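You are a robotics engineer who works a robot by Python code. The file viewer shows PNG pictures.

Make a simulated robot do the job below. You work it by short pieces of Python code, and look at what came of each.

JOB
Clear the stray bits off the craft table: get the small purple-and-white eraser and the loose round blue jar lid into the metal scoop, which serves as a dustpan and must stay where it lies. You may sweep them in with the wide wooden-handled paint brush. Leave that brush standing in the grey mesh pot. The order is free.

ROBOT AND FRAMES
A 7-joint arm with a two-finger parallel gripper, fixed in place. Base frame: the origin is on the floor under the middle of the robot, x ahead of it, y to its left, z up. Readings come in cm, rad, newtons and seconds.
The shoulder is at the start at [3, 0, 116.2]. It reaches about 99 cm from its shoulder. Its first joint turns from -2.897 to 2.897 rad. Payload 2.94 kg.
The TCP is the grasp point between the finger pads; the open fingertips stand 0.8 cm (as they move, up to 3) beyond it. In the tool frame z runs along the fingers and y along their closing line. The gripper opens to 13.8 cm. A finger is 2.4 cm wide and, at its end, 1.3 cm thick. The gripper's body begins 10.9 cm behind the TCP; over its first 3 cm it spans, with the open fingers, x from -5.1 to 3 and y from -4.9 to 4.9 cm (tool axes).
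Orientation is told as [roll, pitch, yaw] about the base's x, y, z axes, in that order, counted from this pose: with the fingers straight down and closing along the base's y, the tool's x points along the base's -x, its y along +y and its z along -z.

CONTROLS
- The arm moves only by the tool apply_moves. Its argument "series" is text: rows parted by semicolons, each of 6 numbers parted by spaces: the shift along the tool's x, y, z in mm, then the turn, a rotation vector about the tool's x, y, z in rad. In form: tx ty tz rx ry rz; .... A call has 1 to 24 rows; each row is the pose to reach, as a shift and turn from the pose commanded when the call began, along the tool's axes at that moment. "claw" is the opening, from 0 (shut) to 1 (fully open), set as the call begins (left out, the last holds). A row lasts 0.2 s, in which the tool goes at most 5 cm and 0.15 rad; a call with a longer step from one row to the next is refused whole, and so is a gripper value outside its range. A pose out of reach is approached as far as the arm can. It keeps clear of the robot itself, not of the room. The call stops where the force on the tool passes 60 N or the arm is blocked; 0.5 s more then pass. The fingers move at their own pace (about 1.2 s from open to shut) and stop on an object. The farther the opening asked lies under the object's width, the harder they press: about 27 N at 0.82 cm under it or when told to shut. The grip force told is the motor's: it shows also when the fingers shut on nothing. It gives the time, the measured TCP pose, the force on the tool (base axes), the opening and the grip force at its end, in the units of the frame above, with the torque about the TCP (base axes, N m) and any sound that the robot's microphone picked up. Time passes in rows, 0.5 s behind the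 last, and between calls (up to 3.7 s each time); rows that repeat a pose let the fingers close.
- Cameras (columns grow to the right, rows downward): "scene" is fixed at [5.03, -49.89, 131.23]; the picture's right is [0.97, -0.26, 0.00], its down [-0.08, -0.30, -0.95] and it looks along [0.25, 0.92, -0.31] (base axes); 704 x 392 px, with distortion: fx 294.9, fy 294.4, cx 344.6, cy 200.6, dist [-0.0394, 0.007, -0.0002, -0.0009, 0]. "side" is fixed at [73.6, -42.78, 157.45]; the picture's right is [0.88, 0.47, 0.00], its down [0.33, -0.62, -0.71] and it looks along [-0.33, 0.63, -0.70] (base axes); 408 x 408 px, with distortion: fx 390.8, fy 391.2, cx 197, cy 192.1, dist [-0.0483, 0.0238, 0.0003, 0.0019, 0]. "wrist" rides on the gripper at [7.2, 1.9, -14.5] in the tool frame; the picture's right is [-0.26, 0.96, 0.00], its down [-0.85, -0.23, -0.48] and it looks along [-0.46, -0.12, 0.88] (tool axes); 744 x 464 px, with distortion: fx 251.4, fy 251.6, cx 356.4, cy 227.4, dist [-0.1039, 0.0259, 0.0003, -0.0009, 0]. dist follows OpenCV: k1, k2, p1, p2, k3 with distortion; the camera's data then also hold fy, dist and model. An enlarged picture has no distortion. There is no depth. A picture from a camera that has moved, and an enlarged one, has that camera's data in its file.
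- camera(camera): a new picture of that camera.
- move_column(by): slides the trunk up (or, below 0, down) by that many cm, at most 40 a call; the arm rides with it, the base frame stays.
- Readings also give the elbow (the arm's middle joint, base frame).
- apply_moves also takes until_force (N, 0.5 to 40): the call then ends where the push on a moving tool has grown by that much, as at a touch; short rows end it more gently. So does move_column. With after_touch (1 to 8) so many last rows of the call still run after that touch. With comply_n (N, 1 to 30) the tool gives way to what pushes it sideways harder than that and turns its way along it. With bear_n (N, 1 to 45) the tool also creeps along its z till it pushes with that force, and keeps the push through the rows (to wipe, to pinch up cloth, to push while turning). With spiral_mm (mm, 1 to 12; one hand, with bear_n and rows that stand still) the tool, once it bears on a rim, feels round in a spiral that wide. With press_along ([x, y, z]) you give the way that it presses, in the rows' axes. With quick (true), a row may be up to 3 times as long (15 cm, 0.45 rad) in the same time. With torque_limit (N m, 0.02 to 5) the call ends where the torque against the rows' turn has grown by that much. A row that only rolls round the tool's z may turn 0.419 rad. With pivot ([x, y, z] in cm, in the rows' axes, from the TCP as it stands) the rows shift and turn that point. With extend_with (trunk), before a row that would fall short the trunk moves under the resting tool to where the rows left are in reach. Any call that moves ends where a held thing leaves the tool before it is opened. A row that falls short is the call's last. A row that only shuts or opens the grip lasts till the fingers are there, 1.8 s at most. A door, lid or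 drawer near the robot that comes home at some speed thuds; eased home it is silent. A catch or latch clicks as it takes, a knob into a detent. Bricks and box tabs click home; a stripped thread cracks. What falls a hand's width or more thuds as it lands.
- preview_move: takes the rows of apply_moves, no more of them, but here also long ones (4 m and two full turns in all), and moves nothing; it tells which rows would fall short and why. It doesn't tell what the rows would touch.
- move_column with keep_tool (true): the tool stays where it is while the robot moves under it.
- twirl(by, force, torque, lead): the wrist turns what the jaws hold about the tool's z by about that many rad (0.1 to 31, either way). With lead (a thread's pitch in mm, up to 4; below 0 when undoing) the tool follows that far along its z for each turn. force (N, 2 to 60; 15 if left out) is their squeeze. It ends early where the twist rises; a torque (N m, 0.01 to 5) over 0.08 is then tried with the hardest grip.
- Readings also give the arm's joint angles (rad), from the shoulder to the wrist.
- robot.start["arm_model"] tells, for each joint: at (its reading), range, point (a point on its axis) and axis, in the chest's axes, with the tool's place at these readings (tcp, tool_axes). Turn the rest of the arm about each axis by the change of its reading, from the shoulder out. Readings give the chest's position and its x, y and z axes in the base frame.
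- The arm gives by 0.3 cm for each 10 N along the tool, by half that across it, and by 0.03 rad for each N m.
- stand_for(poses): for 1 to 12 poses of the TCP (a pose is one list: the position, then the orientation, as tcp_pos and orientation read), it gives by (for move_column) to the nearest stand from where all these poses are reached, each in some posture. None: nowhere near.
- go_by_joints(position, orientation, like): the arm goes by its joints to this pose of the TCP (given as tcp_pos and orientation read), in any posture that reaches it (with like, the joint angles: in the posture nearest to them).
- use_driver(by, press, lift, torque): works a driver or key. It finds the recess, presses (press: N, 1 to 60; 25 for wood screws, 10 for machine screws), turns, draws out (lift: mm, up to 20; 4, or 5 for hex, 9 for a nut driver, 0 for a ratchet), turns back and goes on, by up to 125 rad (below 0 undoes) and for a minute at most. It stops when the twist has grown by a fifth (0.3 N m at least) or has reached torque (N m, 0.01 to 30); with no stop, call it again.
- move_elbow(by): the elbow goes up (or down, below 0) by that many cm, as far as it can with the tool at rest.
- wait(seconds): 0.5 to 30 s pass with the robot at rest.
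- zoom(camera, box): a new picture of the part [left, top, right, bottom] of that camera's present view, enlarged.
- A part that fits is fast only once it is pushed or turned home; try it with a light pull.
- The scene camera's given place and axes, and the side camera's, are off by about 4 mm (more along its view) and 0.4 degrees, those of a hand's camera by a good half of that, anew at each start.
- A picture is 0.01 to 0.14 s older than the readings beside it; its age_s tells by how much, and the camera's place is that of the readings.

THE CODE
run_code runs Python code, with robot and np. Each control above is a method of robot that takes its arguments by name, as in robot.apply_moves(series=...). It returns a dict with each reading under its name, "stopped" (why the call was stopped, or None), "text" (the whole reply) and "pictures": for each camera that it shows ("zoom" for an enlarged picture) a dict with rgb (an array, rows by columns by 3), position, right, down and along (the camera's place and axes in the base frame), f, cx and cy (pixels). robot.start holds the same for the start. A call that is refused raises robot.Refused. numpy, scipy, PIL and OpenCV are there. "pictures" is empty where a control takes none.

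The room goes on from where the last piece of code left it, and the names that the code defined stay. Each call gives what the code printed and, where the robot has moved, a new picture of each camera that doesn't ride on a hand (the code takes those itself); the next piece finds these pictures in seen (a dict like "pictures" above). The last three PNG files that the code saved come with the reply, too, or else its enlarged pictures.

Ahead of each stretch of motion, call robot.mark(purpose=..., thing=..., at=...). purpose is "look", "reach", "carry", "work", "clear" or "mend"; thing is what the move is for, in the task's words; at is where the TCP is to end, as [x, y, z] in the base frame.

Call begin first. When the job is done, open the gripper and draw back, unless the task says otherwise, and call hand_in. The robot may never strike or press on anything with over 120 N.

Request:
begin()

```text
The code runs in /workdir/runs/start0.
time: 0.0
tcp_pos: [30.95, 40.69, 110.96]
orientation: [-0.001, -0.001, -0.001]
ft_force: [1.4, -0.7, -0.9]
ft_torque: [0.01, 0.03, -0.02]
grip_width: 13.8
finger_force: 0.0
joint angles: [-0.822, 0.361, 0.187, 1.616, -0.072, 1.169, 1.025]
elbow: [13.34, 12.16, 148.76]
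trunk travel left (down, up): [-38.2, 7.1]
chest position: [-0.07, 0.02, 116.25]
chest axes: [[1.0, -0.0002, 0.0], [0.0002, 1.0, 0.0], [0.0, 0.0, 1.0]]
at 0 s; pictures: scene, side
```

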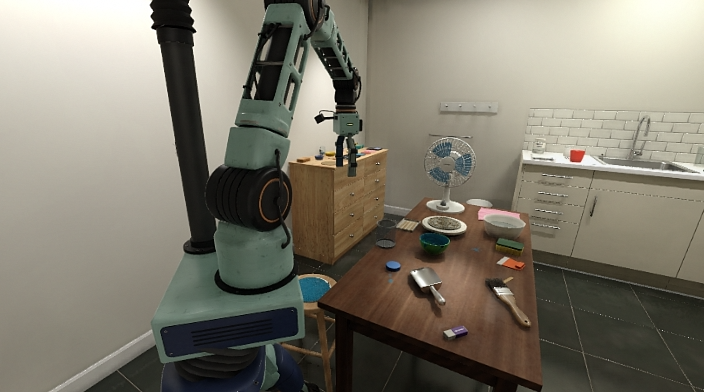

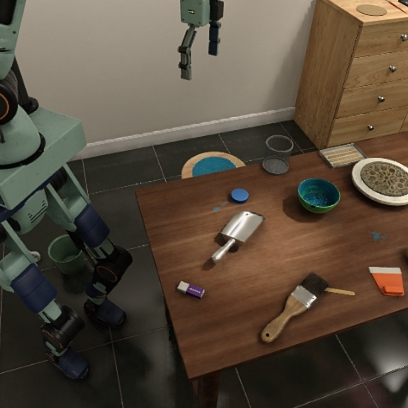

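```python
from PIL import Image
import cv2
print(robot.start.keys())
print(robot.start['arm_model'])
print({k:(v if k!='rgb' else v.shape) for k,v in robot.start['pictures']['scene'].items()})
def save(p,name): Image.fromarray(np.asarray(p['rgb']).astype(np.uint8)).save(name)
z1=robot.zoom(camera='side',box=[150,120,408,378])['pictures']['zoom']; save(z1,'z1.png')
print({k:(v if k!='rgb' else v.shape) for k,v in z1.items()})
z2=robot.zoom(camera='scene',box=[350,190,550,360])['pictures']['zoom']; save(z2,'z2.png')
print({k:(v if k!='rgb' else v.shape) for k,v in z2.items()})
w=robot.camera(camera='wrist')['pictures']['wrist']; save(w,'w0.png')
print({k:(v if k!='rgb' else v.shape) for k,v in w.items()})
```

```text
dict_keys(['stopped', 'text', 'time', 'tcp_pos', 'orientation', 'ft_force', 'ft_torque', 'grip_width', 'finger_force', 'joint angles', 'elbow', 'trunk travel left (down, up)', 'chest position', 'chest axes', 'pictures', 'arm_model'])
{'at': [-0.82257, 0.36181, 0.18658, 1.61705, -0.07138, 1.16955, 1.02538], 'range': [[-2.86234, 2.86234], [-1.46608, 2.05949], [-2.56563, 2.56563], [0.03491, 2.56563], [-2.86234, 2.86234], [-2.00713, 2.00713], [-3.00197, 3.00197]], 'point': [[3.0, 0.0, -14.0], [3.0, 0.0, 0.0], [5.6, 2.8, 10.1], [13.34, 12.07, 32.48], [19.59, 21.9, 31.25], [30.97, 40.63, 21.95], [30.96, 40.63, 14.95]], 'axis': [[0.0, 0.0, -1.0], [-0.7328, 0.6804, 0.0], [0.2408, 0.2594, 0.9353], [-0.8382, 0.5415, 0.0656], [0.4778, 0.7869, -0.3906], [-0.8548, 0.519, 0.0001], [-0.0001, 0.0, -1.0]], 'slides': [False, False, False, False, False, False, False], 'tcp': [30.96, 40.63, -5.25], 'tool_axes': [[-1.0, 0.0002, 0.0001], [0.0002, 1.0, 0.0], [-0.0001, 0.0, -1.0]]}
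{'position': array([  5.03, -49.89, 131.23]), 'right': array([ 0.9651, -0.2619,  0.    ]), 'down': array([-0.0822, -0.3031, -0.9494]), 'along': array([ 0.2487,  0.9163, -0.314 ]), 'f': 294.9, 'cx': 344.6, 'cy': 200.6, 'fy': 294.4, 'dist': array([-0.0394,  0.007 , -0.0002, -0.0009,  0.    ]), 'model': 'radial', 'age_s': 0.113, 'rgb': (392, 704, 3)}
{'position': array([ 73.6 , -42.78, 157.45]), 'right': array([0.8844, 0.4668, 0.    ]), 'down': array([ 0.3285, -0.6224, -0.7104]), 'along': array([-0.3316,  0.6283, -0.7038]), 'f': 609.0, 'cx': 74.2, 'cy': 113.7, 'age_s': 0.11, 'rgb': (408, 408, 3)}
{'position': array([  5.03, -49.89, 131.23]), 'right': array([ 0.9651, -0.2619,  0.    ]), 'down': array([-0.0822, -0.3031, -0.9494]), 'along': array([ 0.2487,  0.9163, -0.314 ]), 'f': 656.5, 'cx': 110.1, 'cy': 23.9, 'age_s': 0.113, 'rgb': (390, 704, 3)}
{'position': array([ 23.77,  42.57, 125.49]), 'right': array([0.2605, 0.9655, 0.0016]), 'down': array([ 0.8491, -0.23  ,  0.4754]), 'along': array([ 0.4595, -0.1225, -0.8797]), 'f': 251.4, 'cx': 356.4, 'cy': 227.4, 'fy': 251.6, 'dist': array([-0.1039,  0.0259,  0.0003, -0.0009,  0.    ]), 'model': 'radial', 'age_s': 0.128, 'rgb': (464, 744, 3)}
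at 0 s; pictures: z1.png, z2.png, w0.png
```

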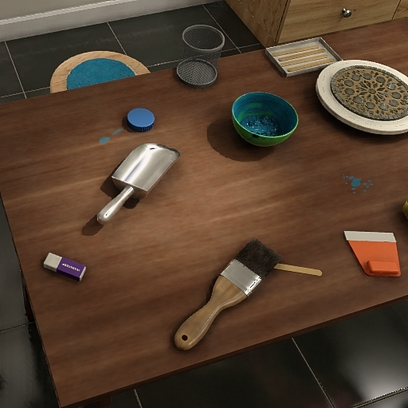

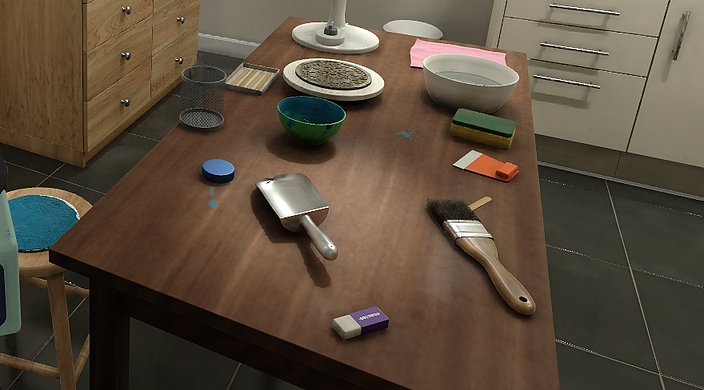

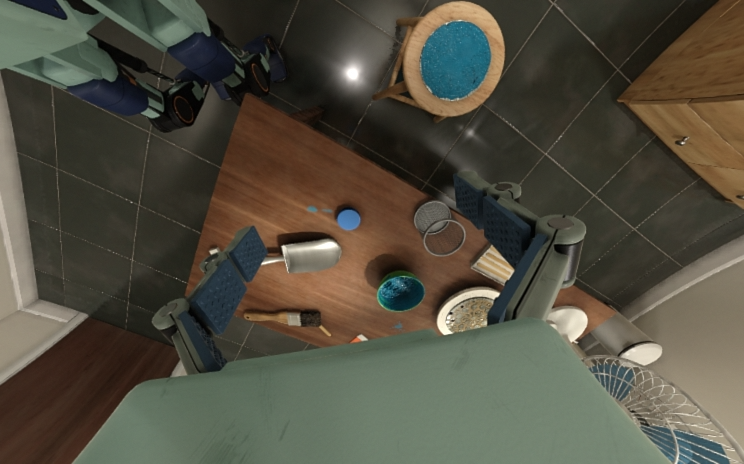

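```python
P={'w0':w,'z1':z1,'z2':z2,'scene':robot.start['pictures']['scene'],'side':robot.start['pictures']['side']}
def Z(cam,box,name,scale=1):
    p=robot.zoom(camera=cam,box=box)['pictures']['zoom']
    if scale!=1:
        p=dict(p); p['rgb']=cv2.resize(np.asarray(p['rgb']).astype(np.uint8),None,fx=scale,fy=scale,interpolation=cv2.INTER_CUBIC)
        p['f']*=scale; p['cx']=(p['cx']+.5)*scale-.5; p['cy']=(p['cy']+.5)*scale-.5
    P[name]=p; save(p,name+'.png'); return p
def ray(p,u,v):
    if isinstance(p,str): p=P[p]
    fx=p['f']; fy=p.get('fy',fx)
    if 'dist' in p and p['dist'] is not None:
        K=np.array([[fx,0,p['cx']],[0,fy,p['cy']],[0,0,1.]])
        x,y=cv2.undistortPointsIter(np.array([[[u,v]]],float),K,np.array(p['dist'],float),None,None,(3,100,1e-9))[0,0]
    else: x,y=(u-p['cx'])/fx,(v-p['cy'])/fy
    d=np.array(p['along'])+x*np.array(p['right'])+y*np.array(p['down'])
    return np.array(p['position'],float),d/np.linalg.norm(d)
def onz(p,u,v,z):
    o,d=ray(p,u,v); return o+d*(z-o[2])/d[2]
def tri(*obs):
    A=np.zeros((3,3));b=np.zeros(3);rs=[]
    for p,u,v in obs:
        o,d=ray(p,u,v);M=np.eye(3)-np.outer(d,d);A+=M;b+=M@o;rs.append((o,M))
    X=np.linalg.solve(A,b)
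    return X.round(2),[round(float(np.linalg.norm(M@(X-o))),2) for o,M in rs]
def proj(p,X):
    if isinstance(p,str): p=P[p]
    X=np.atleast_2d(np.array(X,float))-np.array(p['position'])
    c=np.stack([X@np.array(p['right']),X@np.array(p['down']),X@np.array(p['along'])],1)
    fx=p['f']; fy=p.get('fy',fx)
    K=np.array([[fx,0,p['cx']],[0,fy,p['cy']],[0,0,1.]])
    d=np.array(p['dist'],float) if p.get('dist') is not None else np.zeros(5)
    return cv2.projectPoints(c,np.zeros(3),np.zeros(3),K,d)[0][:,0]
Z('side',[195,180,285,270],'s_scoop',2)
Z('scene',[375,252,475,310],'c_scoop',1.5)
Z('wrist',[245,195,385,285],'w_scoop',1.3)
```

```text
at 0 s; pictures: s_scoop.png, c_scoop.png, w_scoop.png
```

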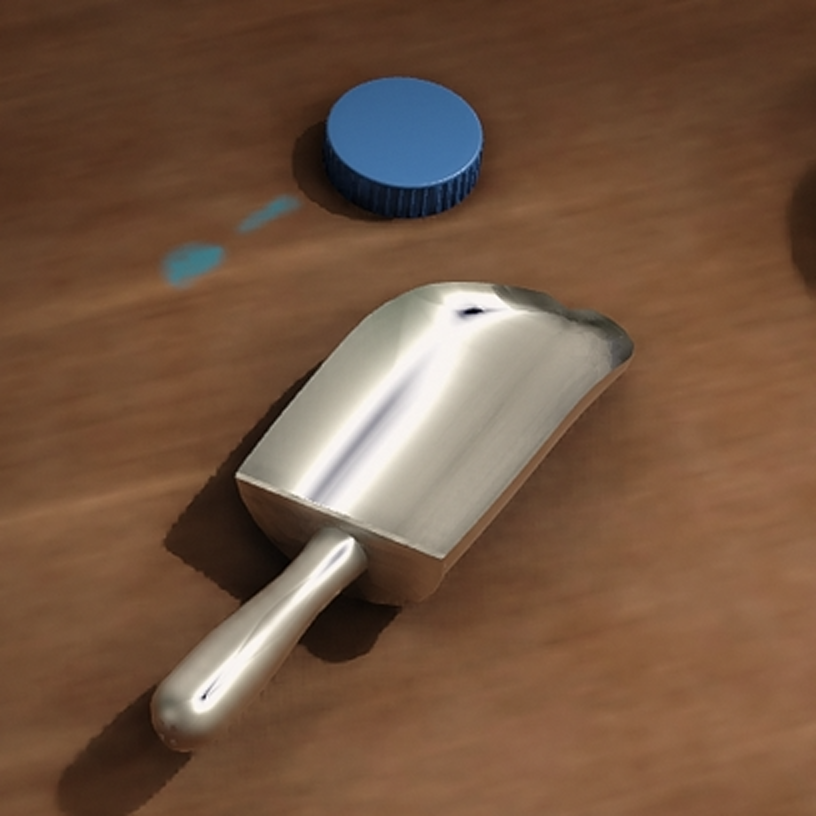

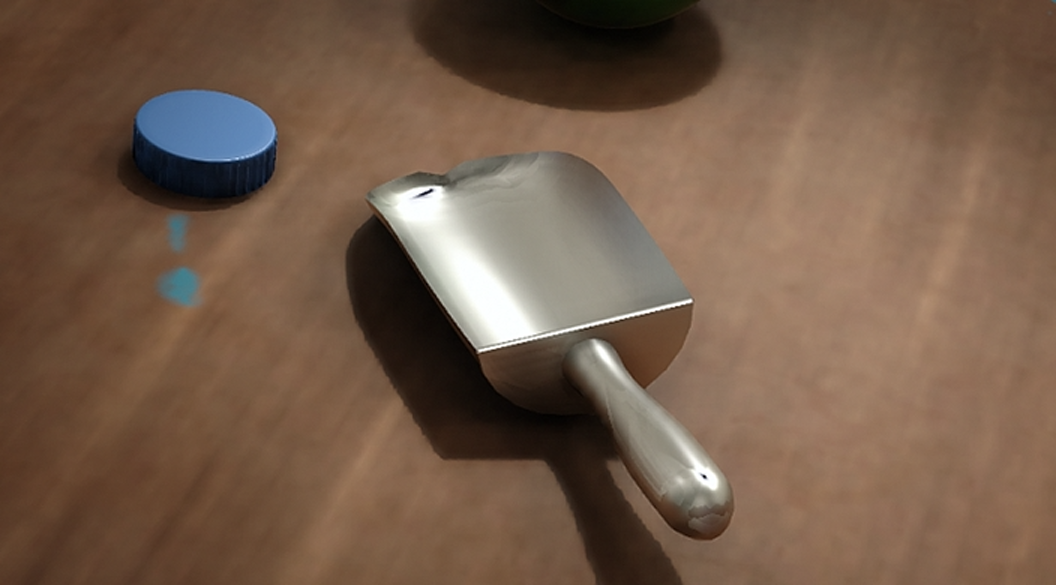

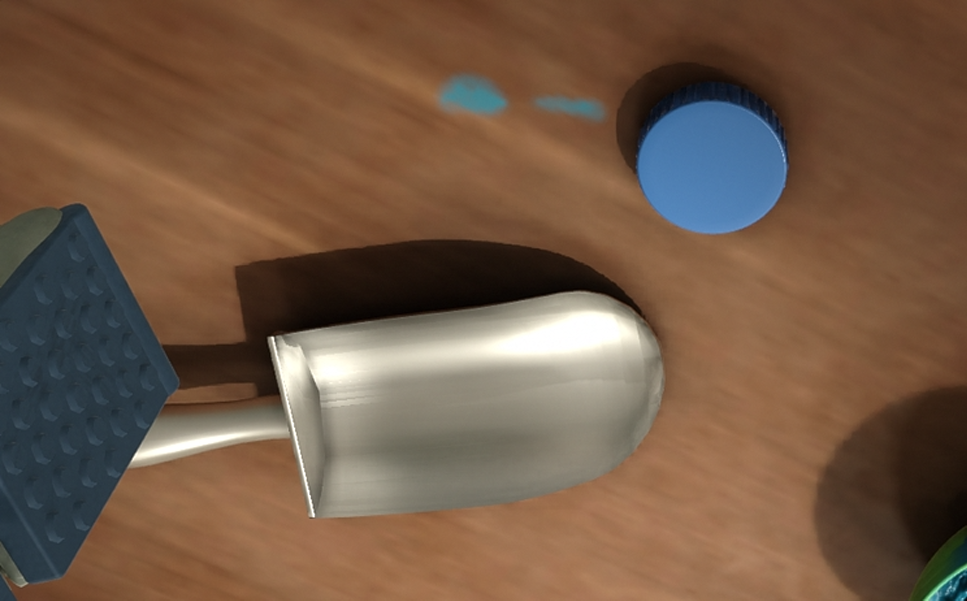

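```python
print('lid top',tri(('s_scoop',404,131),('c_scoop',206,125),('w_scoop',712,166)))
print('stain',tri(('s_scoop',193,262),('c_scoop',180,286),('w_scoop',473,95)))
print('stain2',tri(('s_scoop',269,213),('c_scoop',177,232),('w_scoop',571,106)))
print('scoop back L',tri(('s_scoop',237,476),('c_scoop',477,352),('w_scoop',271,338)))
print('scoop back R',tri(('s_scoop',444,558),('c_scoop',692,300),('w_scoop',312,517)))
print('handle end',tri(('s_scoop',178,720),('c_scoop',704,512)))
print('handle root',tri(('s_scoop',340,552),('c_scoop',590,362)))
Z('side',[165,265,215,315],'s_er',2)
Z('scene',[425,315,485,349],'c_er',1.5)
Z('side',[250,255,360,365],'s_br',2.4)
```

```text
lid top (array([46.66, 34.8 , 76.43]), [0.27, 0.62, 0.45])
stain (array([42.61, 27.57, 75.02]), [0.26, 0.67, 0.5])
stain2 (array([43.84, 30.63, 75.04]), [0.26, 0.67, 0.51])
scoop back L (array([48.44, 18.46, 77.52]), [0.26, 0.63, 0.53])
scoop back R (array([55.23, 17.52, 78.81]), [0.29, 0.59, 0.48])
handle end (array([50.61, 10.22, 77.  ]), [0.22, 0.22])
handle root (array([51.92, 18.33, 76.24]), [0.31, 0.31])
at 0 s; pictures: s_er.png, c_er.png, s_br.png
```

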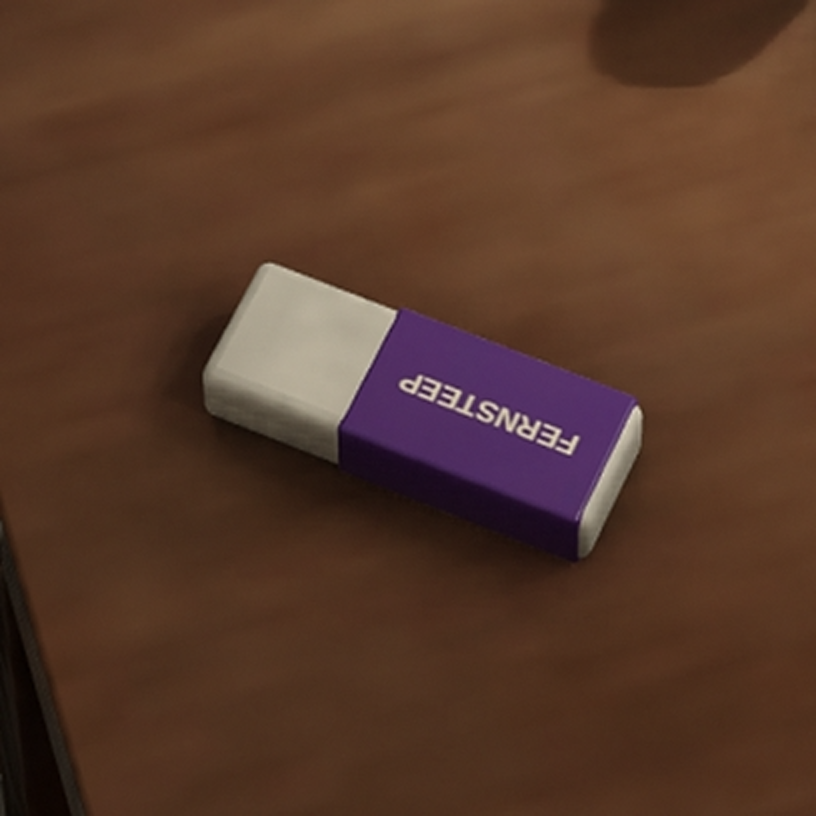

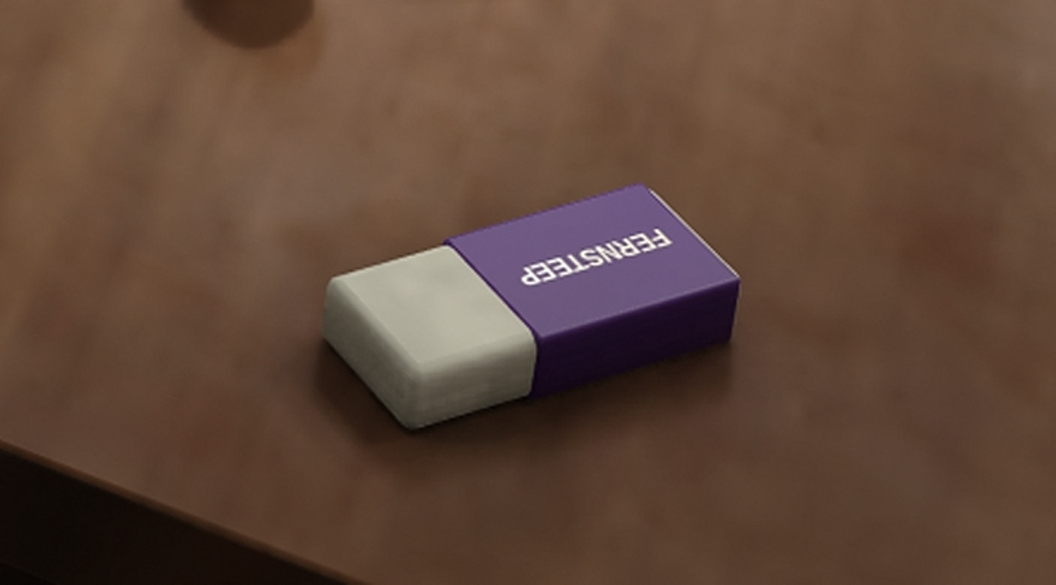

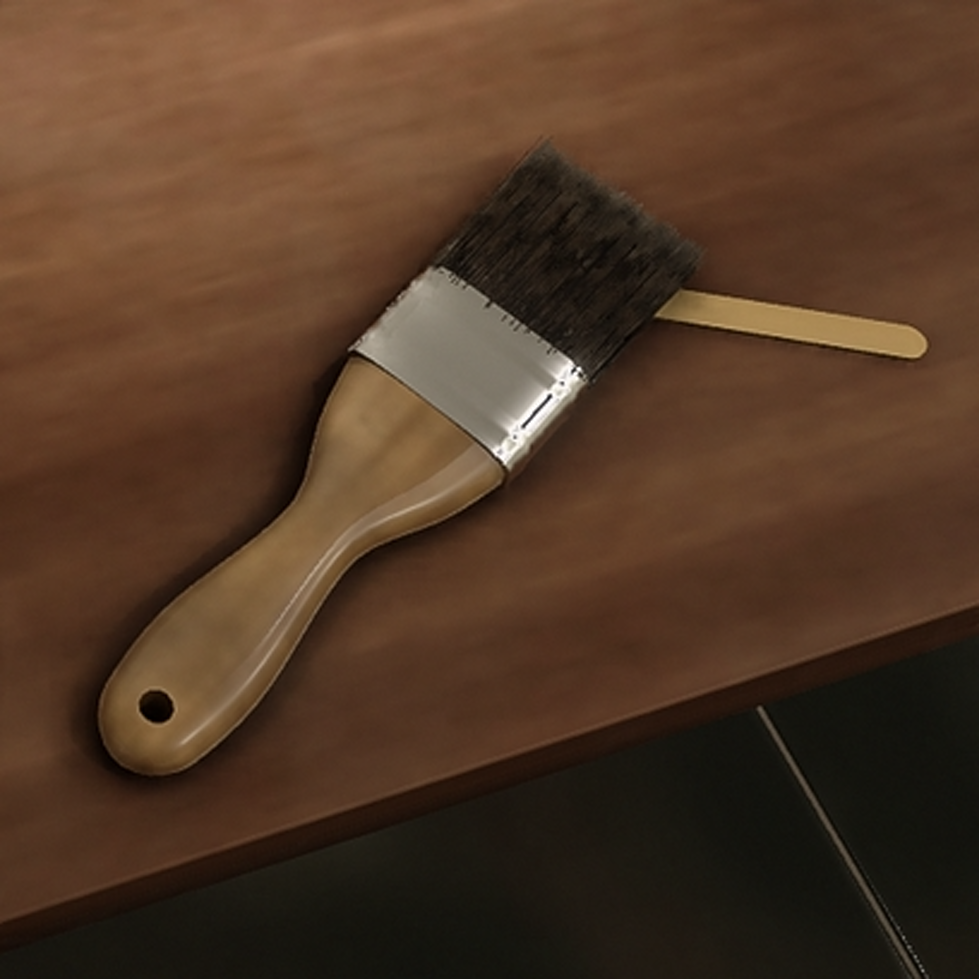

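```python
Z('scene',[455,268,560,332],'c_br',1.5)
Z('wrist',[235,285,345,355],'w_br',1.5)
Z('wrist',[385,190,495,265],'w_pot',1.5)
```

```text
at 0 s; pictures: c_br.png, w_br.png, w_pot.png
```

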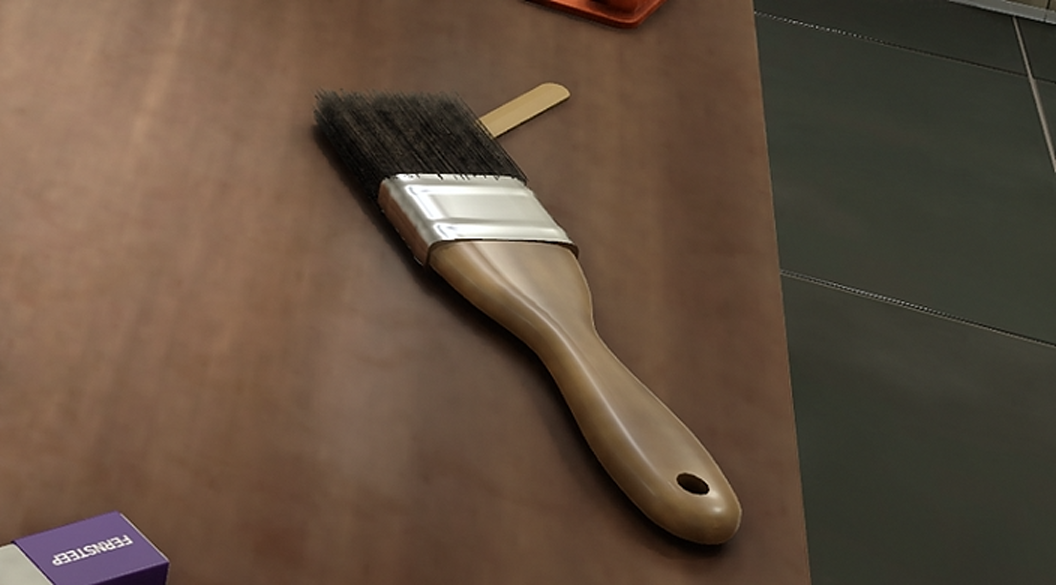

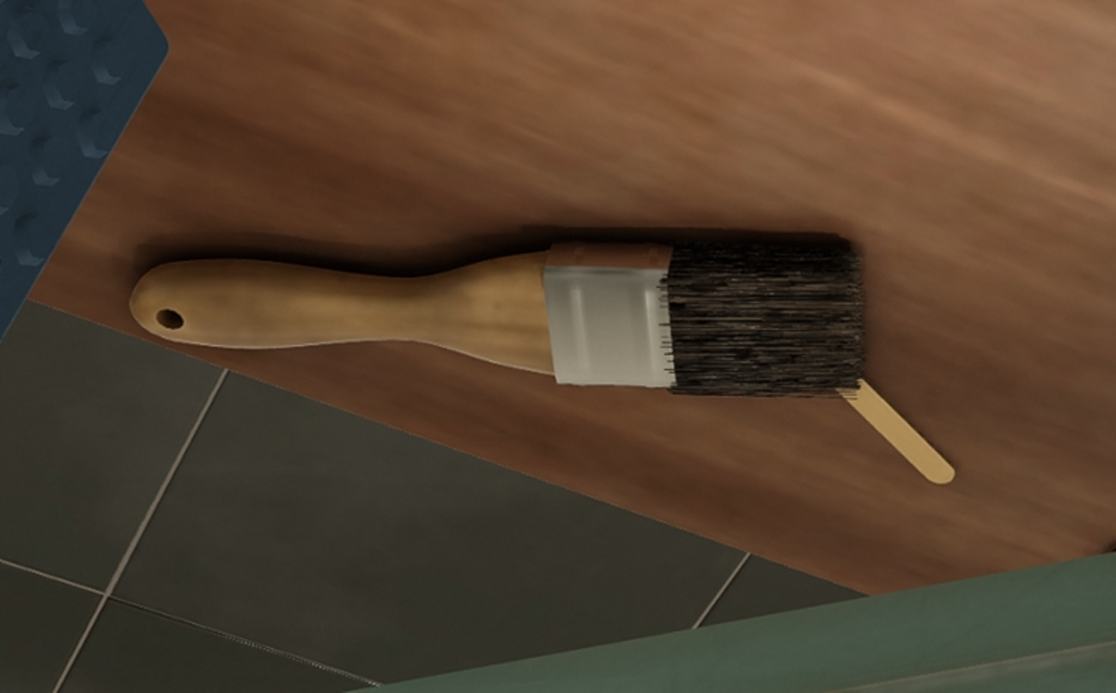

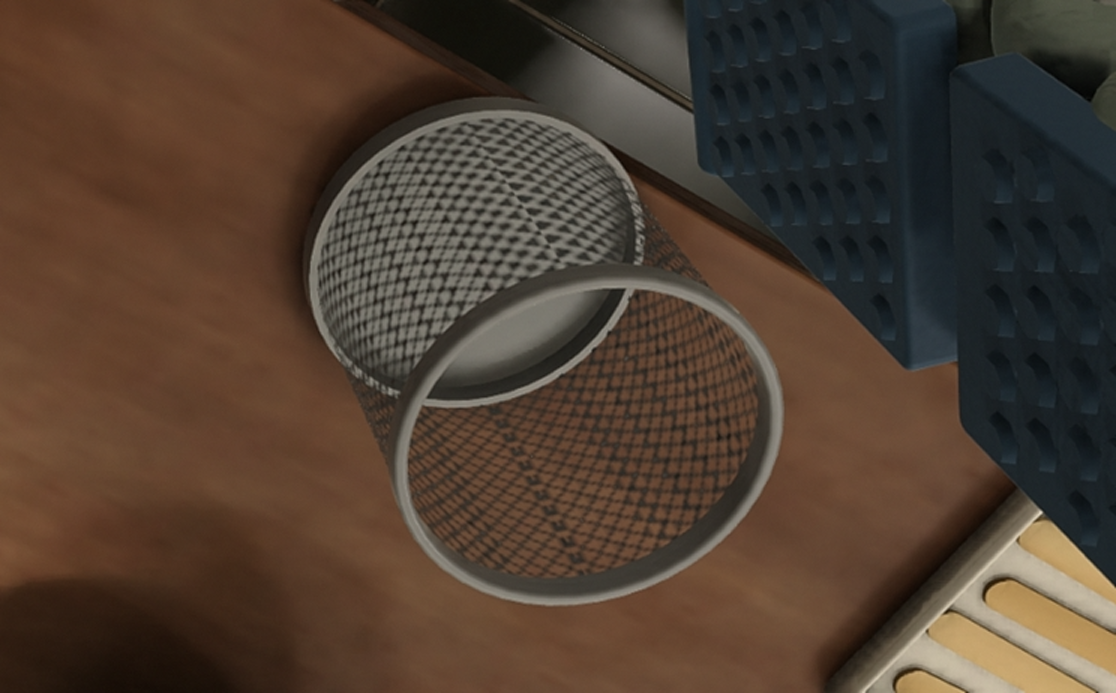

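```python
Z('scene',[350,212,425,254],'c_pot',1.5)
Z('side',[248,125,308,185],'s_pot',2)
```

```text
at 0 s; pictures: c_pot.png, s_pot.png
```

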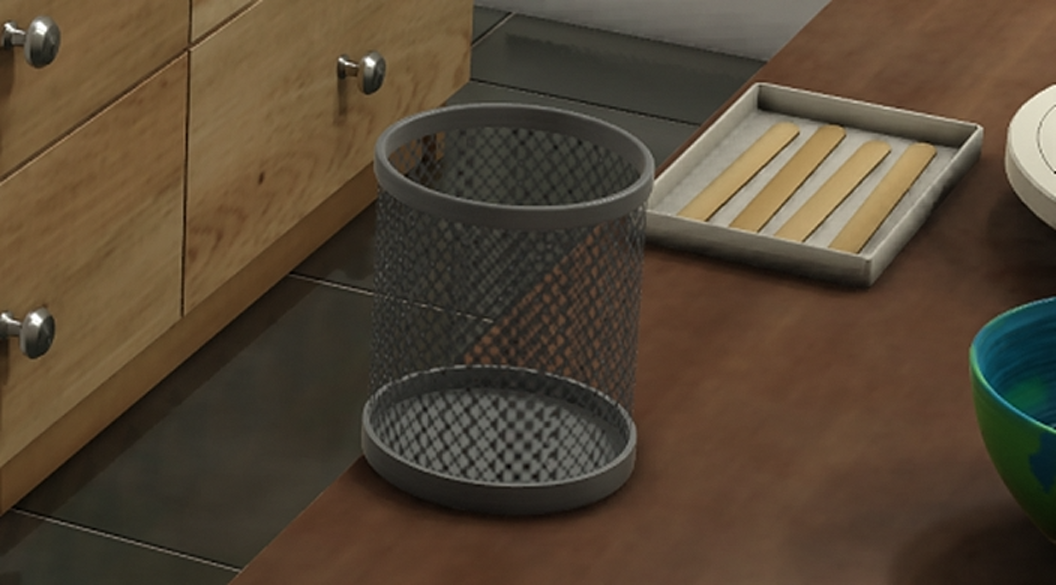

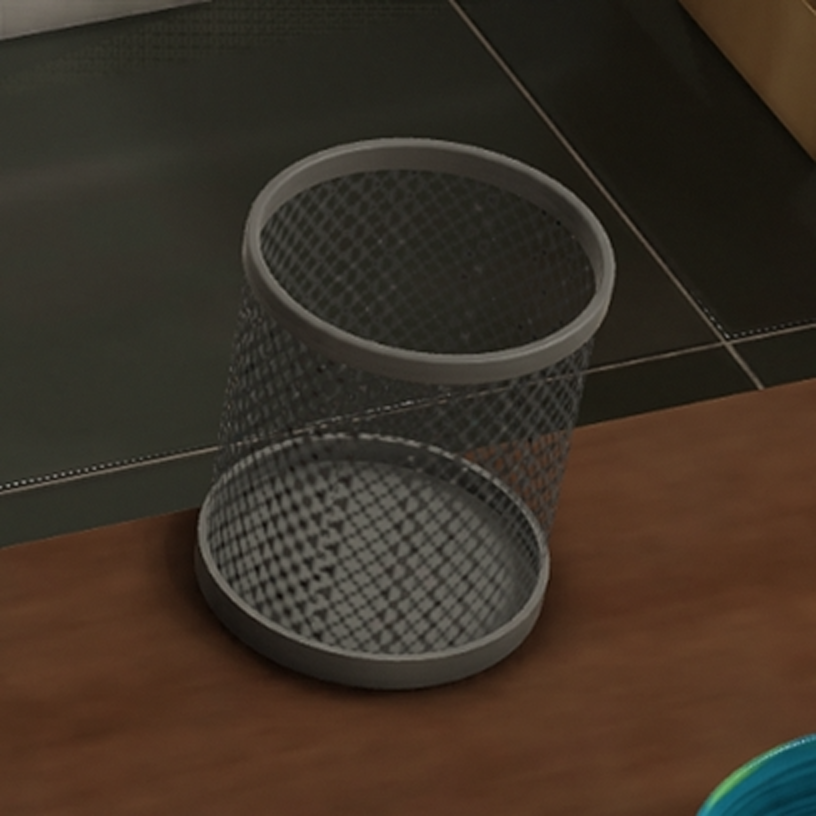

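```python
from scipy.spatial.transform import Rotation as Rot
from scipy.optimize import least_squares
OBS={
'lid':[('s_scoop',404,131),('c_scoop',206,125),('w_scoop',712,166)],
'stain':[('s_scoop',193,262),('c_scoop',180,286),('w_scoop',473,95)],
'stain2':[('s_scoop',269,213),('c_scoop',177,232),('w_scoop',571,106)],
'scL':[('s_scoop',237,476),('c_scoop',477,352),('w_scoop',271,338)],
'scR':[('s_scoop',444,558),('c_scoop',692,300),('w_scoop',312,517)],
'hole':[('s_br',156,706),('c_br',692,484),('w_br',170,319)],
'stick':[('s_br',928,344),('c_br',563,86),('w_br',950,480)],
'pot_top':[('s_pot',430,248),('c_pot',514,154),('w_pot',590,440)],
'pot_bot':[('s_pot',374,546),('c_pot',499,426),('w_pot',477,258)],
'er1':[('s_er',400,309),('c_er',445,241)],
'er2':[('s_er',638,400),('c_er',644,184)],
'er3':[('s_er',578,520),('c_er',739,280)],
'er4':[('s_er',341,425),('c_er',538,338)],
'er5':[('s_er',577,561),('c_er',731,343)],
'er6':[('s_er',339,466),('c_er',533,400)],
}
P0={k:dict(v) for k,v in P.items()}
def camof(n):
    if n in('z1','side') or n.startswith('s_'): return 0
    if n in('z2','scene') or n.startswith('c_'): return 1
    return 2
def corr(p,c):
    q=dict(p); R=np.stack([p['right'],p['down'],p['along']],1)
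    R2=R@Rot.from_rotvec(c[3:]).as_matrix()
    q['position']=np.array(p['position'])+R@c[:3]; q['right'],q['down'],q['along']=R2.T
    return q
CC=np.zeros((3,6))
def BA(OBS,known={},planes={}):
    names=list(OBS)
    X0=np.array([tri(*[(P0[n],u,v) for n,u,v in OBS[k]])[0] if k not in known else known[k] for k in names])
    sig=np.array([[.4,.4,.6,.007,.007,.007]]*2+[[.22,.22,.35,.004,.004,.004]])
    def res(x):
        C=x[:18].reshape(3,6);X=x[18:].reshape(-1,3);r=list((C/sig).ravel())
        for k,Xk in zip(names,X):
            for n,u,v in OBS[k]:
                q=corr(P0[n],C[camof(n)]); e=(proj(q,Xk)[0]-[u,v])/q['f']*np.linalg.norm(Xk-q['position'])/0.05
                r+=list(e)
            if k in known: r+=list((Xk-known[k])/0.1)
            if k in planes: r.append((Xk[2]-planes[k])/0.05)
        return np.array(r)
    s=least_squares(res,np.r_[np.zeros(18),X0.ravel()],x_scale='jac')
    return s.x[:18].reshape(3,6),dict(zip(names,s.x[18:].reshape(-1,3))),s.cost
CC,XX,cost=BA(OBS)
np.set_printoptions(precision=3,suppress=True)
print(CC,cost)
for k,v in XX.items(): print(k,v)
Z('side',[165,15,240,90],'s_hand',2)
Z('scene',[295,125,395,183],'c_hand',1.5)
```

```text
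[[ 0.003 -0.011 -0.001 -0.001  0.001  0.002]
 [ 0.589 -0.056  0.081 -0.003  0.004 -0.002]
 [-0.018 -0.163 -0.18   0.001 -0.     0.004]] 5.543862267793961
lid [47.01  34.624 76.182]
stain [42.917 27.381 74.809]
stain2 [44.165 30.448 74.81 ]
scL [48.718 18.185 77.368]
scR [55.518 17.211 78.68 ]
hole [69.381 -2.081 76.098]
stick [84.32  17.925 74.773]
pot_top [51.778 52.766 84.391]
pot_bot [51.768 52.771 75.528]
er1 [48.267  1.393 75.917]
er2 [52.077  1.672 75.891]
er3 [52.199 -0.477 75.887]
er4 [48.436 -0.725 75.921]
er5 [52.201 -0.509 74.725]
er6 [48.422 -0.817 74.849]
at 0 s; pictures: s_hand.png, c_hand.png
```

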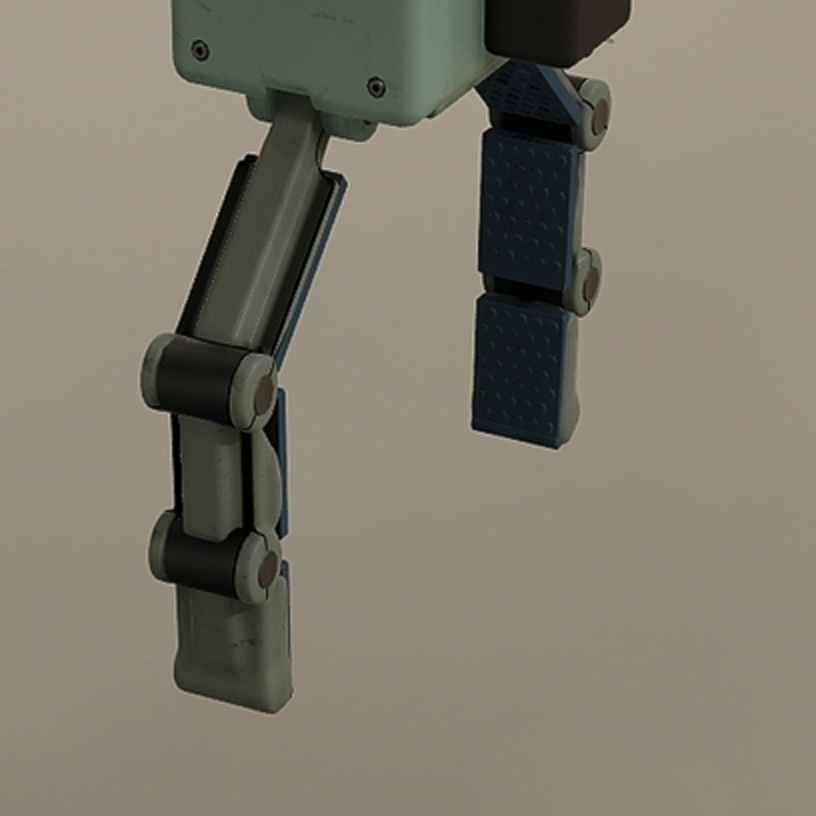

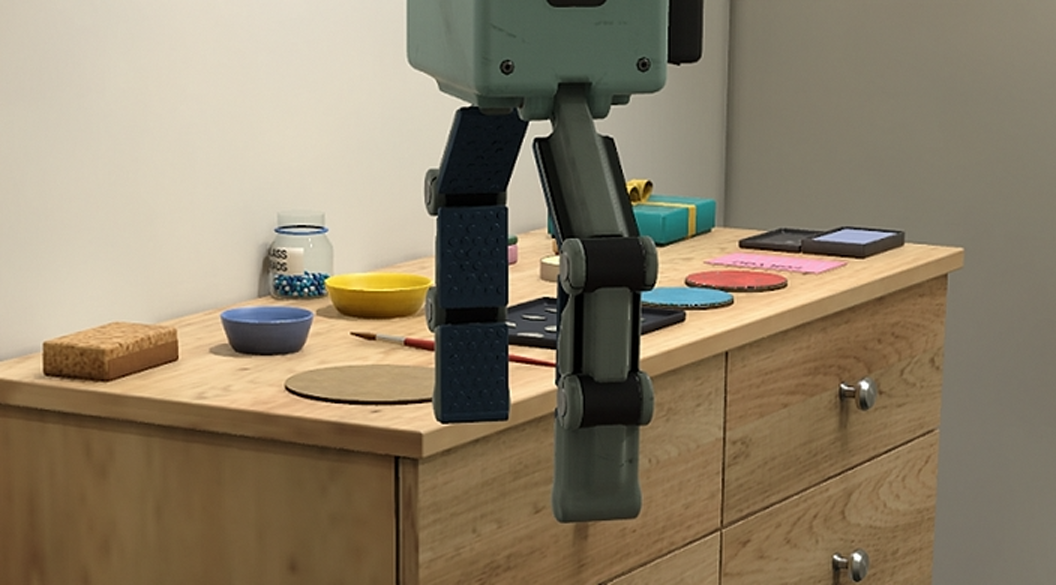

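```python
def refresh():
    for k in P:
        if k not in P0: P0[k]=dict(P[k])
        P[k]=corr(P0[k],CC[camof(k)])
refresh()
print(tri(('s_hand',472,430),('c_hand',440,422)),tri(('s_hand',558,449),('c_hand',508,420)))
OBS['f1']=[('s_hand',472,430),('c_hand',440,422)];OBS['f2']=[('s_hand',558,449),('c_hand',508,420)]
known={'f1':np.array([29.8,47.59,110.16]),'f2':np.array([32.1,47.59,110.16])}
CC,XX,cost=BA(OBS,known); refresh()
print(CC,cost)
for k,v in XX.items(): print(k,v)
zt=XX['stain'][2]
print('lid', [onz('w_scoop',u,v,XX['lid'][2]) for u,v in[(637,166),(787,166),(712,99),(712,234)]])
print('eraser',[onz('s_er',u,v,XX['er1'][2]) for u,v in[(266,260),(203,373),(644,404),(584,522)]])
print('pot',[onz('w_pot',u,v,XX['pot_top'][2])-XX['pot_top'] for u,v in[(784,410),(560,604),(395,460),(765,400),(410,460)]])
for n,pts in [('s_br',[(128,768),(113,660),(215,735),(170,598),(270,670),(295,500),(350,545),(355,348),(507,465),(435,265),(585,368),(545,137),(703,248)]),('w_br',[(130,305),(240,265),(240,348),(410,283),(410,340),(545,266),(557,383),(668,266),(674,387),(862,268),(860,397)])]:
    for u,v in pts: print(n,u,v,onz(n,u,v,zt+1.3))
```

```text
(array([ 29.51,  47.65, 110.  ]), [0.04, 0.04]) (array([ 31.92,  47.64, 109.99]), [0.0, 0.0])
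[[ 0.061 -0.05  -0.09  -0.001  0.002  0.003]
 [ 0.677 -0.125  0.189 -0.002  0.005 -0.002]
 [-0.029  0.035 -0.155 -0.     0.     0.006]] 7.0925018504979285
lid [47.197 34.588 76.374]
stain [43.101 27.364 74.996]
stain2 [44.351 30.423 75.   ]
scL [48.884 18.174 77.543]
scR [55.674 17.191 78.854]
hole [69.501 -2.09  76.266]
stick [84.447 17.869 74.969]
pot_top [51.975 52.688 84.587]
pot_bot [51.969 52.696 75.739]
er1 [48.411  1.4   76.087]
er2 [52.218  1.676 76.059]
er3 [52.338 -0.47  76.054]
er4 [48.577 -0.715 76.088]
er5 [52.339 -0.502 74.893]
er6 [48.563 -0.807 75.019]
f1 [ 29.733  47.594 110.153]
f2 [ 32.123  47.594 110.142]
lid [array([46.507, 32.17 , 76.374]), array([47.857, 37.028, 76.374]), array([44.814, 35.287, 76.374]), array([49.692, 33.868, 76.374])]
eraser [array([46.253,  1.197, 76.087]), array([46.371, -0.902, 76.087]), array([52.337,  1.637, 76.087]), array([52.441, -0.482, 76.087])]
pot [array([0.326, 4.042, 0.   ]), array([ 4.07 , -1.075,  0.   ]), array([-0.65 , -4.083,  0.   ]), array([-0.031,  3.669,  0.   ]), array([-0.564, -3.773,  0.   ])]
s_br 128 768 [69.46  -3.905 76.296]
s_br 113 660 [68.154 -1.489 76.296]
s_br 215 735 [71.053 -2.14  76.296]
s_br 170 598 [68.842  0.718 76.296]
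s_br 270 670 [71.7    0.073 76.296]
s_br 295 500 [70.766  4.747 76.296]
s_br 350 545 [72.413  4.204 76.296]
s_br 355 348 [70.758  9.706 76.296]
s_br 507 465 [75.325  8.244 76.296]
s_br 435 265 [71.892 13.16  76.296]
s_br 585 368 [76.357 11.961 76.296]
s_br 545 137 [73.4   18.588 76.296]
s_br 703 248 [78.22  17.07  76.296]
w_br 130 305 [68.587 -2.951 76.296]
w_br 240 265 [67.941  1.027 76.296]
w_br 240 348 [71.192 -0.596 76.296]
w_br 410 283 [70.016  5.608 76.296]
w_br 410 340 [72.279  4.573 76.296]
w_br 545 266 [70.45   9.807 76.296]
w_br 557 383 [75.273  8.16  76.296]
w_br 668 266 [71.447 13.36  76.296]
w_br 674 387 [76.425 11.591 76.296]
w_br 862 268 [73.102 18.941 76.296]
w_br 860 397 [78.421 17.013 76.296]
at 0 s; pictures: none, as the robot has not moved
```

```python
L,Rr=XX['scL'],XX['scR']; S0=(L+Rr)/2; S0[2]=75
ex=(Rr-L); ex[2]=0; ex/=np.linalg.norm(ex); ey=np.cross([0,0,1],ex)
def sc(X): d=np.array(X)-S0; return np.array([d@ex,d@ey,d[2]])
print(S0,ex,ey)
print('handle',sc(tri(('s_scoop',185,712),('c_scoop',696,503))[0]),sc(tri(('s_scoop',340,552),('c_scoop',590,362))[0]))
def onplane(p,u,v,X,n):
    o,d=ray(p,u,v); return o+d*((X-o)@n)/(d@n)
for u,v in [(477,352),(483,375),(497,394),(520,407),(550,414),(580,414),(648,386),(670,365),(686,340),(692,315)]: print('back c',sc(onplane('c_scoop',u,v,S0,ey)))
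for u,v in [(243,502),(262,533),(290,556),(345,594),(375,602),(402,604),(430,596),(442,578)]: print('back s',sc(onplane('s_scoop',u,v,S0,ey)))
from scipy.interpolate import interp1d
def dens(pts,n=400):
    pts=np.array(pts,float); s=np.r_[0,np.cumsum(np.linalg.norm(np.diff(pts,axis=0),axis=1))]
    return interp1d(s,pts,axis=0,kind='quadratic')(np.linspace(0,s[-1],n))
cw=[(271,338),(350,324),(430,312),(500,303),(545,295),(580,291),(615,299),(642,320),(659,350),(664,380),(658,415),(640,445),(610,472),(570,489),(520,501),(450,511),(380,516),(312,517)]
cs=dens([(237,476),(275,424),(320,367),(360,323),(395,297),(430,285),(465,282),(500,285),(540,293),(565,306),(595,312),(620,328),(633,348),(622,368),(590,392),(560,425),(520,473),(480,518),(444,558)])
cc=dens([(477,352),(440,298),(405,246),(385,218),(367,198),(385,184),(415,173),(443,175),(470,161),(510,154),(555,152),(585,163),(612,188),(640,225),(668,264),(692,300)])
for u,v in cw:
    zs=np.arange(74.8,80,.02); X=np.array([onz('w_scoop',u,v,z) for z in zs])
    e1=np.linalg.norm(proj('s_scoop',X)[:,None]-cs[None],axis=2).min(1);e2=np.linalg.norm(proj('c_scoop',X)[:,None]-cc[None],axis=2).min(1)
    i=np.argmin(e1**2+e2**2); print((u,v),sc(X[i]),round(e1[i],1),round(e2[i],1))
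print('fan base',onz('scene',445,206,75),'bowl',onz('side',319,200,78))
```

```text
[52.279 17.683 75.   ] [ 0.99  -0.143  0.   ] [ 0.143  0.99  -0.   ]
handle [ 0.035 -7.91   2.68 ] [ 0.228 -0.172  1.95 ]
back c [-3.442 -0.     2.537]
back c [-3.171  0.     1.676]
back c [-2.649 -0.     0.935]
back c [-1.848 -0.     0.386]
back c [-0.832 -0.     0.039]
back c [ 0.162 -0.    -0.048]
back c [ 2.313 -0.     0.803]
back c [2.959 0.    1.523]
back c [ 3.387 -0.     2.405]
back c [ 3.481 -0.     3.31 ]
back s [-3.198  0.     1.512]
back s [-2.482 -0.     0.589]
back s [-1.483  0.     0.248]
back s [ 0.445 -0.    -0.095]
back s [1.441 0.    0.289]
back s [2.306 0.    0.86 ]
back s [3.148 0.    1.88 ]
back s [ 3.442 -0.     2.935]
(271, 338) [-3.432  0.048  2.64 ] 0.3 2.4
(350, 324) [-3.631  2.891  2.62 ] 0.1 0.7
(430, 312) [-3.744  5.726  2.6  ] 0.3 1.5
(500, 303) [-3.654  8.122  2.36 ] 0.9 0.9
(545, 295) [-3.494  9.612  1.88 ] 0.7 2.5
(580, 291) [-3.209 10.746  1.38 ] 0.7 1.0
(615, 299) [-2.481 11.833  0.96 ] 1.2 1.1
(642, 320) [-1.397 12.616  0.8  ] 0.6 0.5
(659, 350) [ 0.058 12.996  0.62 ] 0.5 1.0
(664, 380) [ 1.162 13.024  0.94 ] 0.8 0.4
(658, 415) [ 2.349 12.641  1.4  ] 1.7 1.6
(640, 445) [ 3.18  11.877  1.98 ] 3.0 0.5
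(610, 472) [ 3.698 10.736  2.72 ] 2.1 3.4
(570, 489) [3.85  9.292 3.28 ] 1.0 4.2
(520, 501) [3.728 7.553 3.84 ] 1.2 5.1
(450, 511) [3.681 5.046 4.06 ] 0.9 5.9
(380, 516) [3.612 2.498 4.02 ] 1.0 4.9
(312, 517) [3.434 0.02  3.9  ] 0.5 1.3
fan base [104.214  88.518  75.   ] bowl [68.609 41.427 78.   ]
at 0 s; pictures: none, as the robot has not moved
```

```python
from scipy.spatial.transform import Slerp
from scipy.special import comb
R0=np.diag([-1.,1,-1])
def RM(rpy): return Rot.from_euler('xyz',rpy).as_matrix()@R0
def RPY(R): return Rot.from_matrix(R@R0.T).as_euler('xyz')
cmd={'p':np.array(robot.start['tcp_pos'],float),'R':RM(robot.start['orientation'])}
last=robot.start
def series(poses):
    rows=[]
    for p,R in poses:
        t=cmd['R'].T@(np.array(p)-cmd['p'])*10; r=Rot.from_matrix(cmd['R'].T@R).as_rotvec()
        rows.append(' '.join(f'{x:.2f}' for x in t)+' '+' '.join(f'{x:.4f}' for x in r))
    return '; '.join(rows)
def show(r): print({k:r[k] for k in('stopped','time','tcp_pos','orientation','ft_force','grip_width','finger_force','joint angles') if k in r})
def run(poses,**kw):
    global last
    r=robot.apply_moves(series=series(poses),**kw); last=r
    if r['stopped']: cmd['p']=np.array(r['tcp_pos'],float); cmd['R']=RM(r['orientation'])
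    else: cmd['p']=np.array(poses[-1][0],float); cmd['R']=poses[-1][1]
    print(r['text']); return r
def path(ctrl,R1=None,v=4.0,w=0.13,rwin=(0,1),nmin=3,p0=None,Rs=None):
    p0=cmd['p'] if p0 is None else p0; Rs=cmd['R'] if Rs is None else Rs
    R1=Rs if R1 is None else R1
    C=np.array([p0]+[np.array(c,float) for c in ctrl]); n=len(C)-1
    t=np.linspace(0,1,600); B=sum(comb(n,i)*(t**i*(1-t)**(n-i))[:,None]*C[i] for i in range(n+1))
    ds=np.linalg.norm(np.diff(B,axis=0),axis=1); s=np.r_[0,np.cumsum(ds)]; s=s/max(s[-1],1e-9)
    f=np.clip((s-rwin[0])/(rwin[1]-rwin[0]),0,1); f=f*f*(3-2*f)
    rv=Rot.from_matrix(Rs.T@R1).as_rotvec()
    c=np.r_[0,np.cumsum(np.maximum(ds/v,np.diff(f)*np.linalg.norm(rv)/w))]
    N=max(nmin,int(np.ceil(c[-1]+2)))
    wt=np.minimum(1,np.minimum(np.arange(1,N+1),np.arange(N,0,-1))/3); q=np.cumsum(wt)/wt.sum()*c[-1]
    return [(np.array([np.interp(x,c,B[:,k]) for k in range(3)]),Rs@Rot.from_rotvec(rv*np.interp(x,c,f)).as_matrix()) for x in q]
lid=XX['lid'].copy(); yawS=np.arctan2(ex[1],ex[0])
tgt=[lid[0],lid[1],83.0]
ps=path([[lid[0],lid[1],96],tgt],RM([0,0,yawS]))
print(len(ps),robot.preview_move(series=series(ps))['text'])
robot.mark(purpose='reach',thing='blue jar lid',at=tgt)
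r=run(ps,claw=0.49)
P['w1']=robot.camera(camera='wrist')['pictures']['wrist']; save(P['w1'],'w1.png')
Z('side',[205,150,275,220],'s_l1',2); Z('scene',[345,225,445,283],'c_l1',1.5); refresh()
```

```text
11 every row is in reach
time: 2.7
tcp_pos: [46.97, 34.63, 83.11]
orientation: [-0.004, 0.001, -0.146]
ft_force: [0.2, -0.3, -0.1]
ft_torque: [0.02, 0.0, 0.01]
grip_width: 6.79
finger_force: 0.1
joint angles: [-0.625, 0.937, 0.065, 1.504, -0.082, 0.705, 0.873]
elbow: [28.21, 18.0, 134.78]
joints allow a turn about the tool's z of: [2.793, -4.538]
trunk travel left (down, up): [-38.2, 7.1]
chest position: [-0.08, 0.01, 116.25]
chest axes: [[1.0, 0.0, 0.0001], [0.0, 1.0, 0.0001], [-0.0001, -0.0001, 1.0]]
at 3 s; pictures: scene, side, w1.png, s_l1.png, c_l1.png
```

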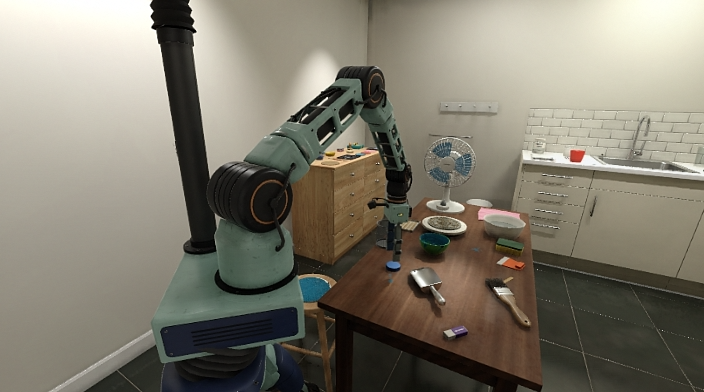

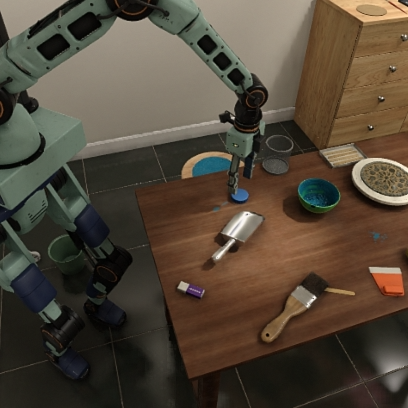

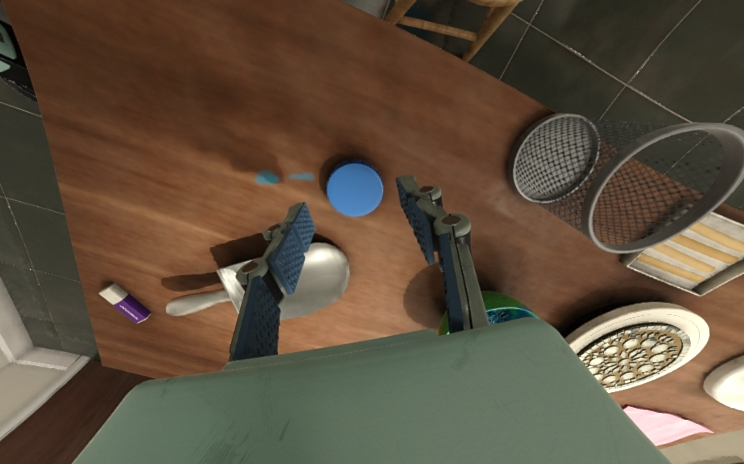

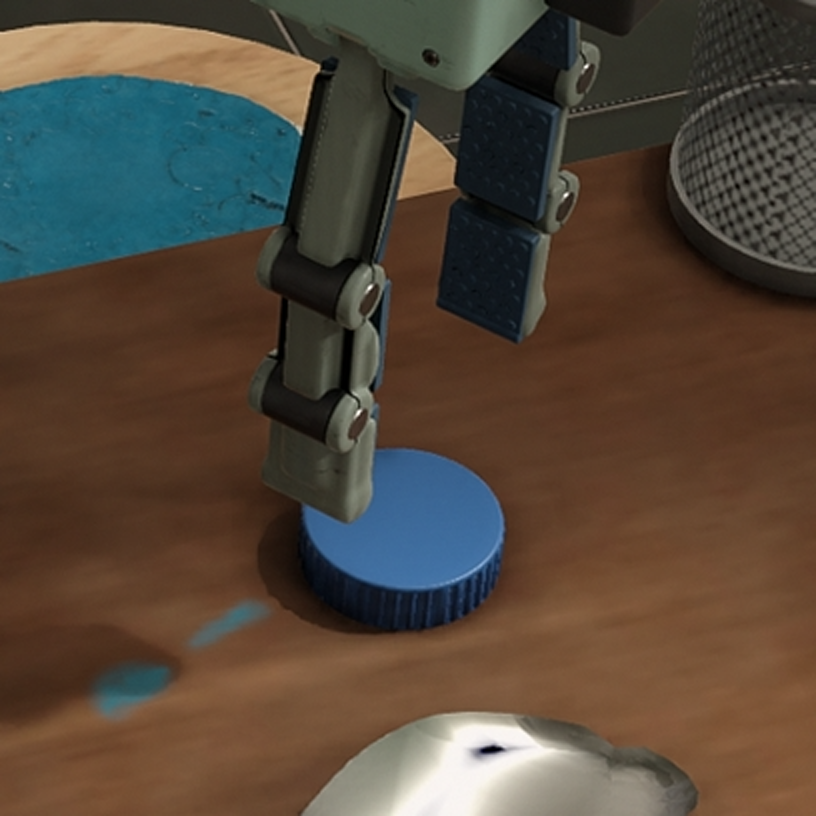

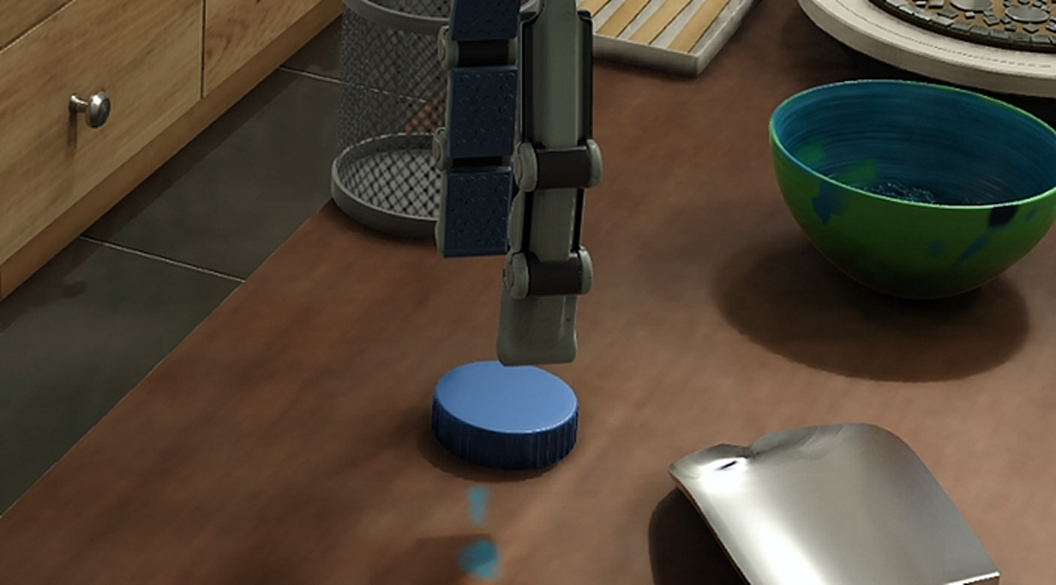

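```python
def tool(X,r=None):
    r=r or last; return RM(r['orientation']).T@(np.array(X)-np.array(r['tcp_pos']))
Z('wrist',[245,130,445,255],'w_l1',1.5); refresh()
Rm=RM(last['orientation']); tp=np.array(last['tcp_pos'])
X=tri(('s_l1',437,305),('c_l1',443,256)); print(X,tool(X[0]))
print(tool(onplane('s_l1',519,343,tp+Rm[:,1]*3.4,Rm[:,1])),tool(onplane('s_l1',437,305,tp+Rm[:,1]*3.4,Rm[:,1])))
print(onz('w1',354.5,189.5,76.37),onz('w1',267,178,75))
print(robot.camera(camera='wrist')['text'])
print(tool(P0['w_l1']['position']))
```

```text
(array([46.2 , 38.33, 80.21]), [0.02, 0.02]) [1.297 3.56  2.887]
[-1.173  3.4    2.749] [1.208 3.4   2.749]
[47.013 34.485 76.37 ] [43.034 27.218 75.   ]
taken
[  7.227   2.045 -14.461]
at 3 s; pictures: w_l1.png
```

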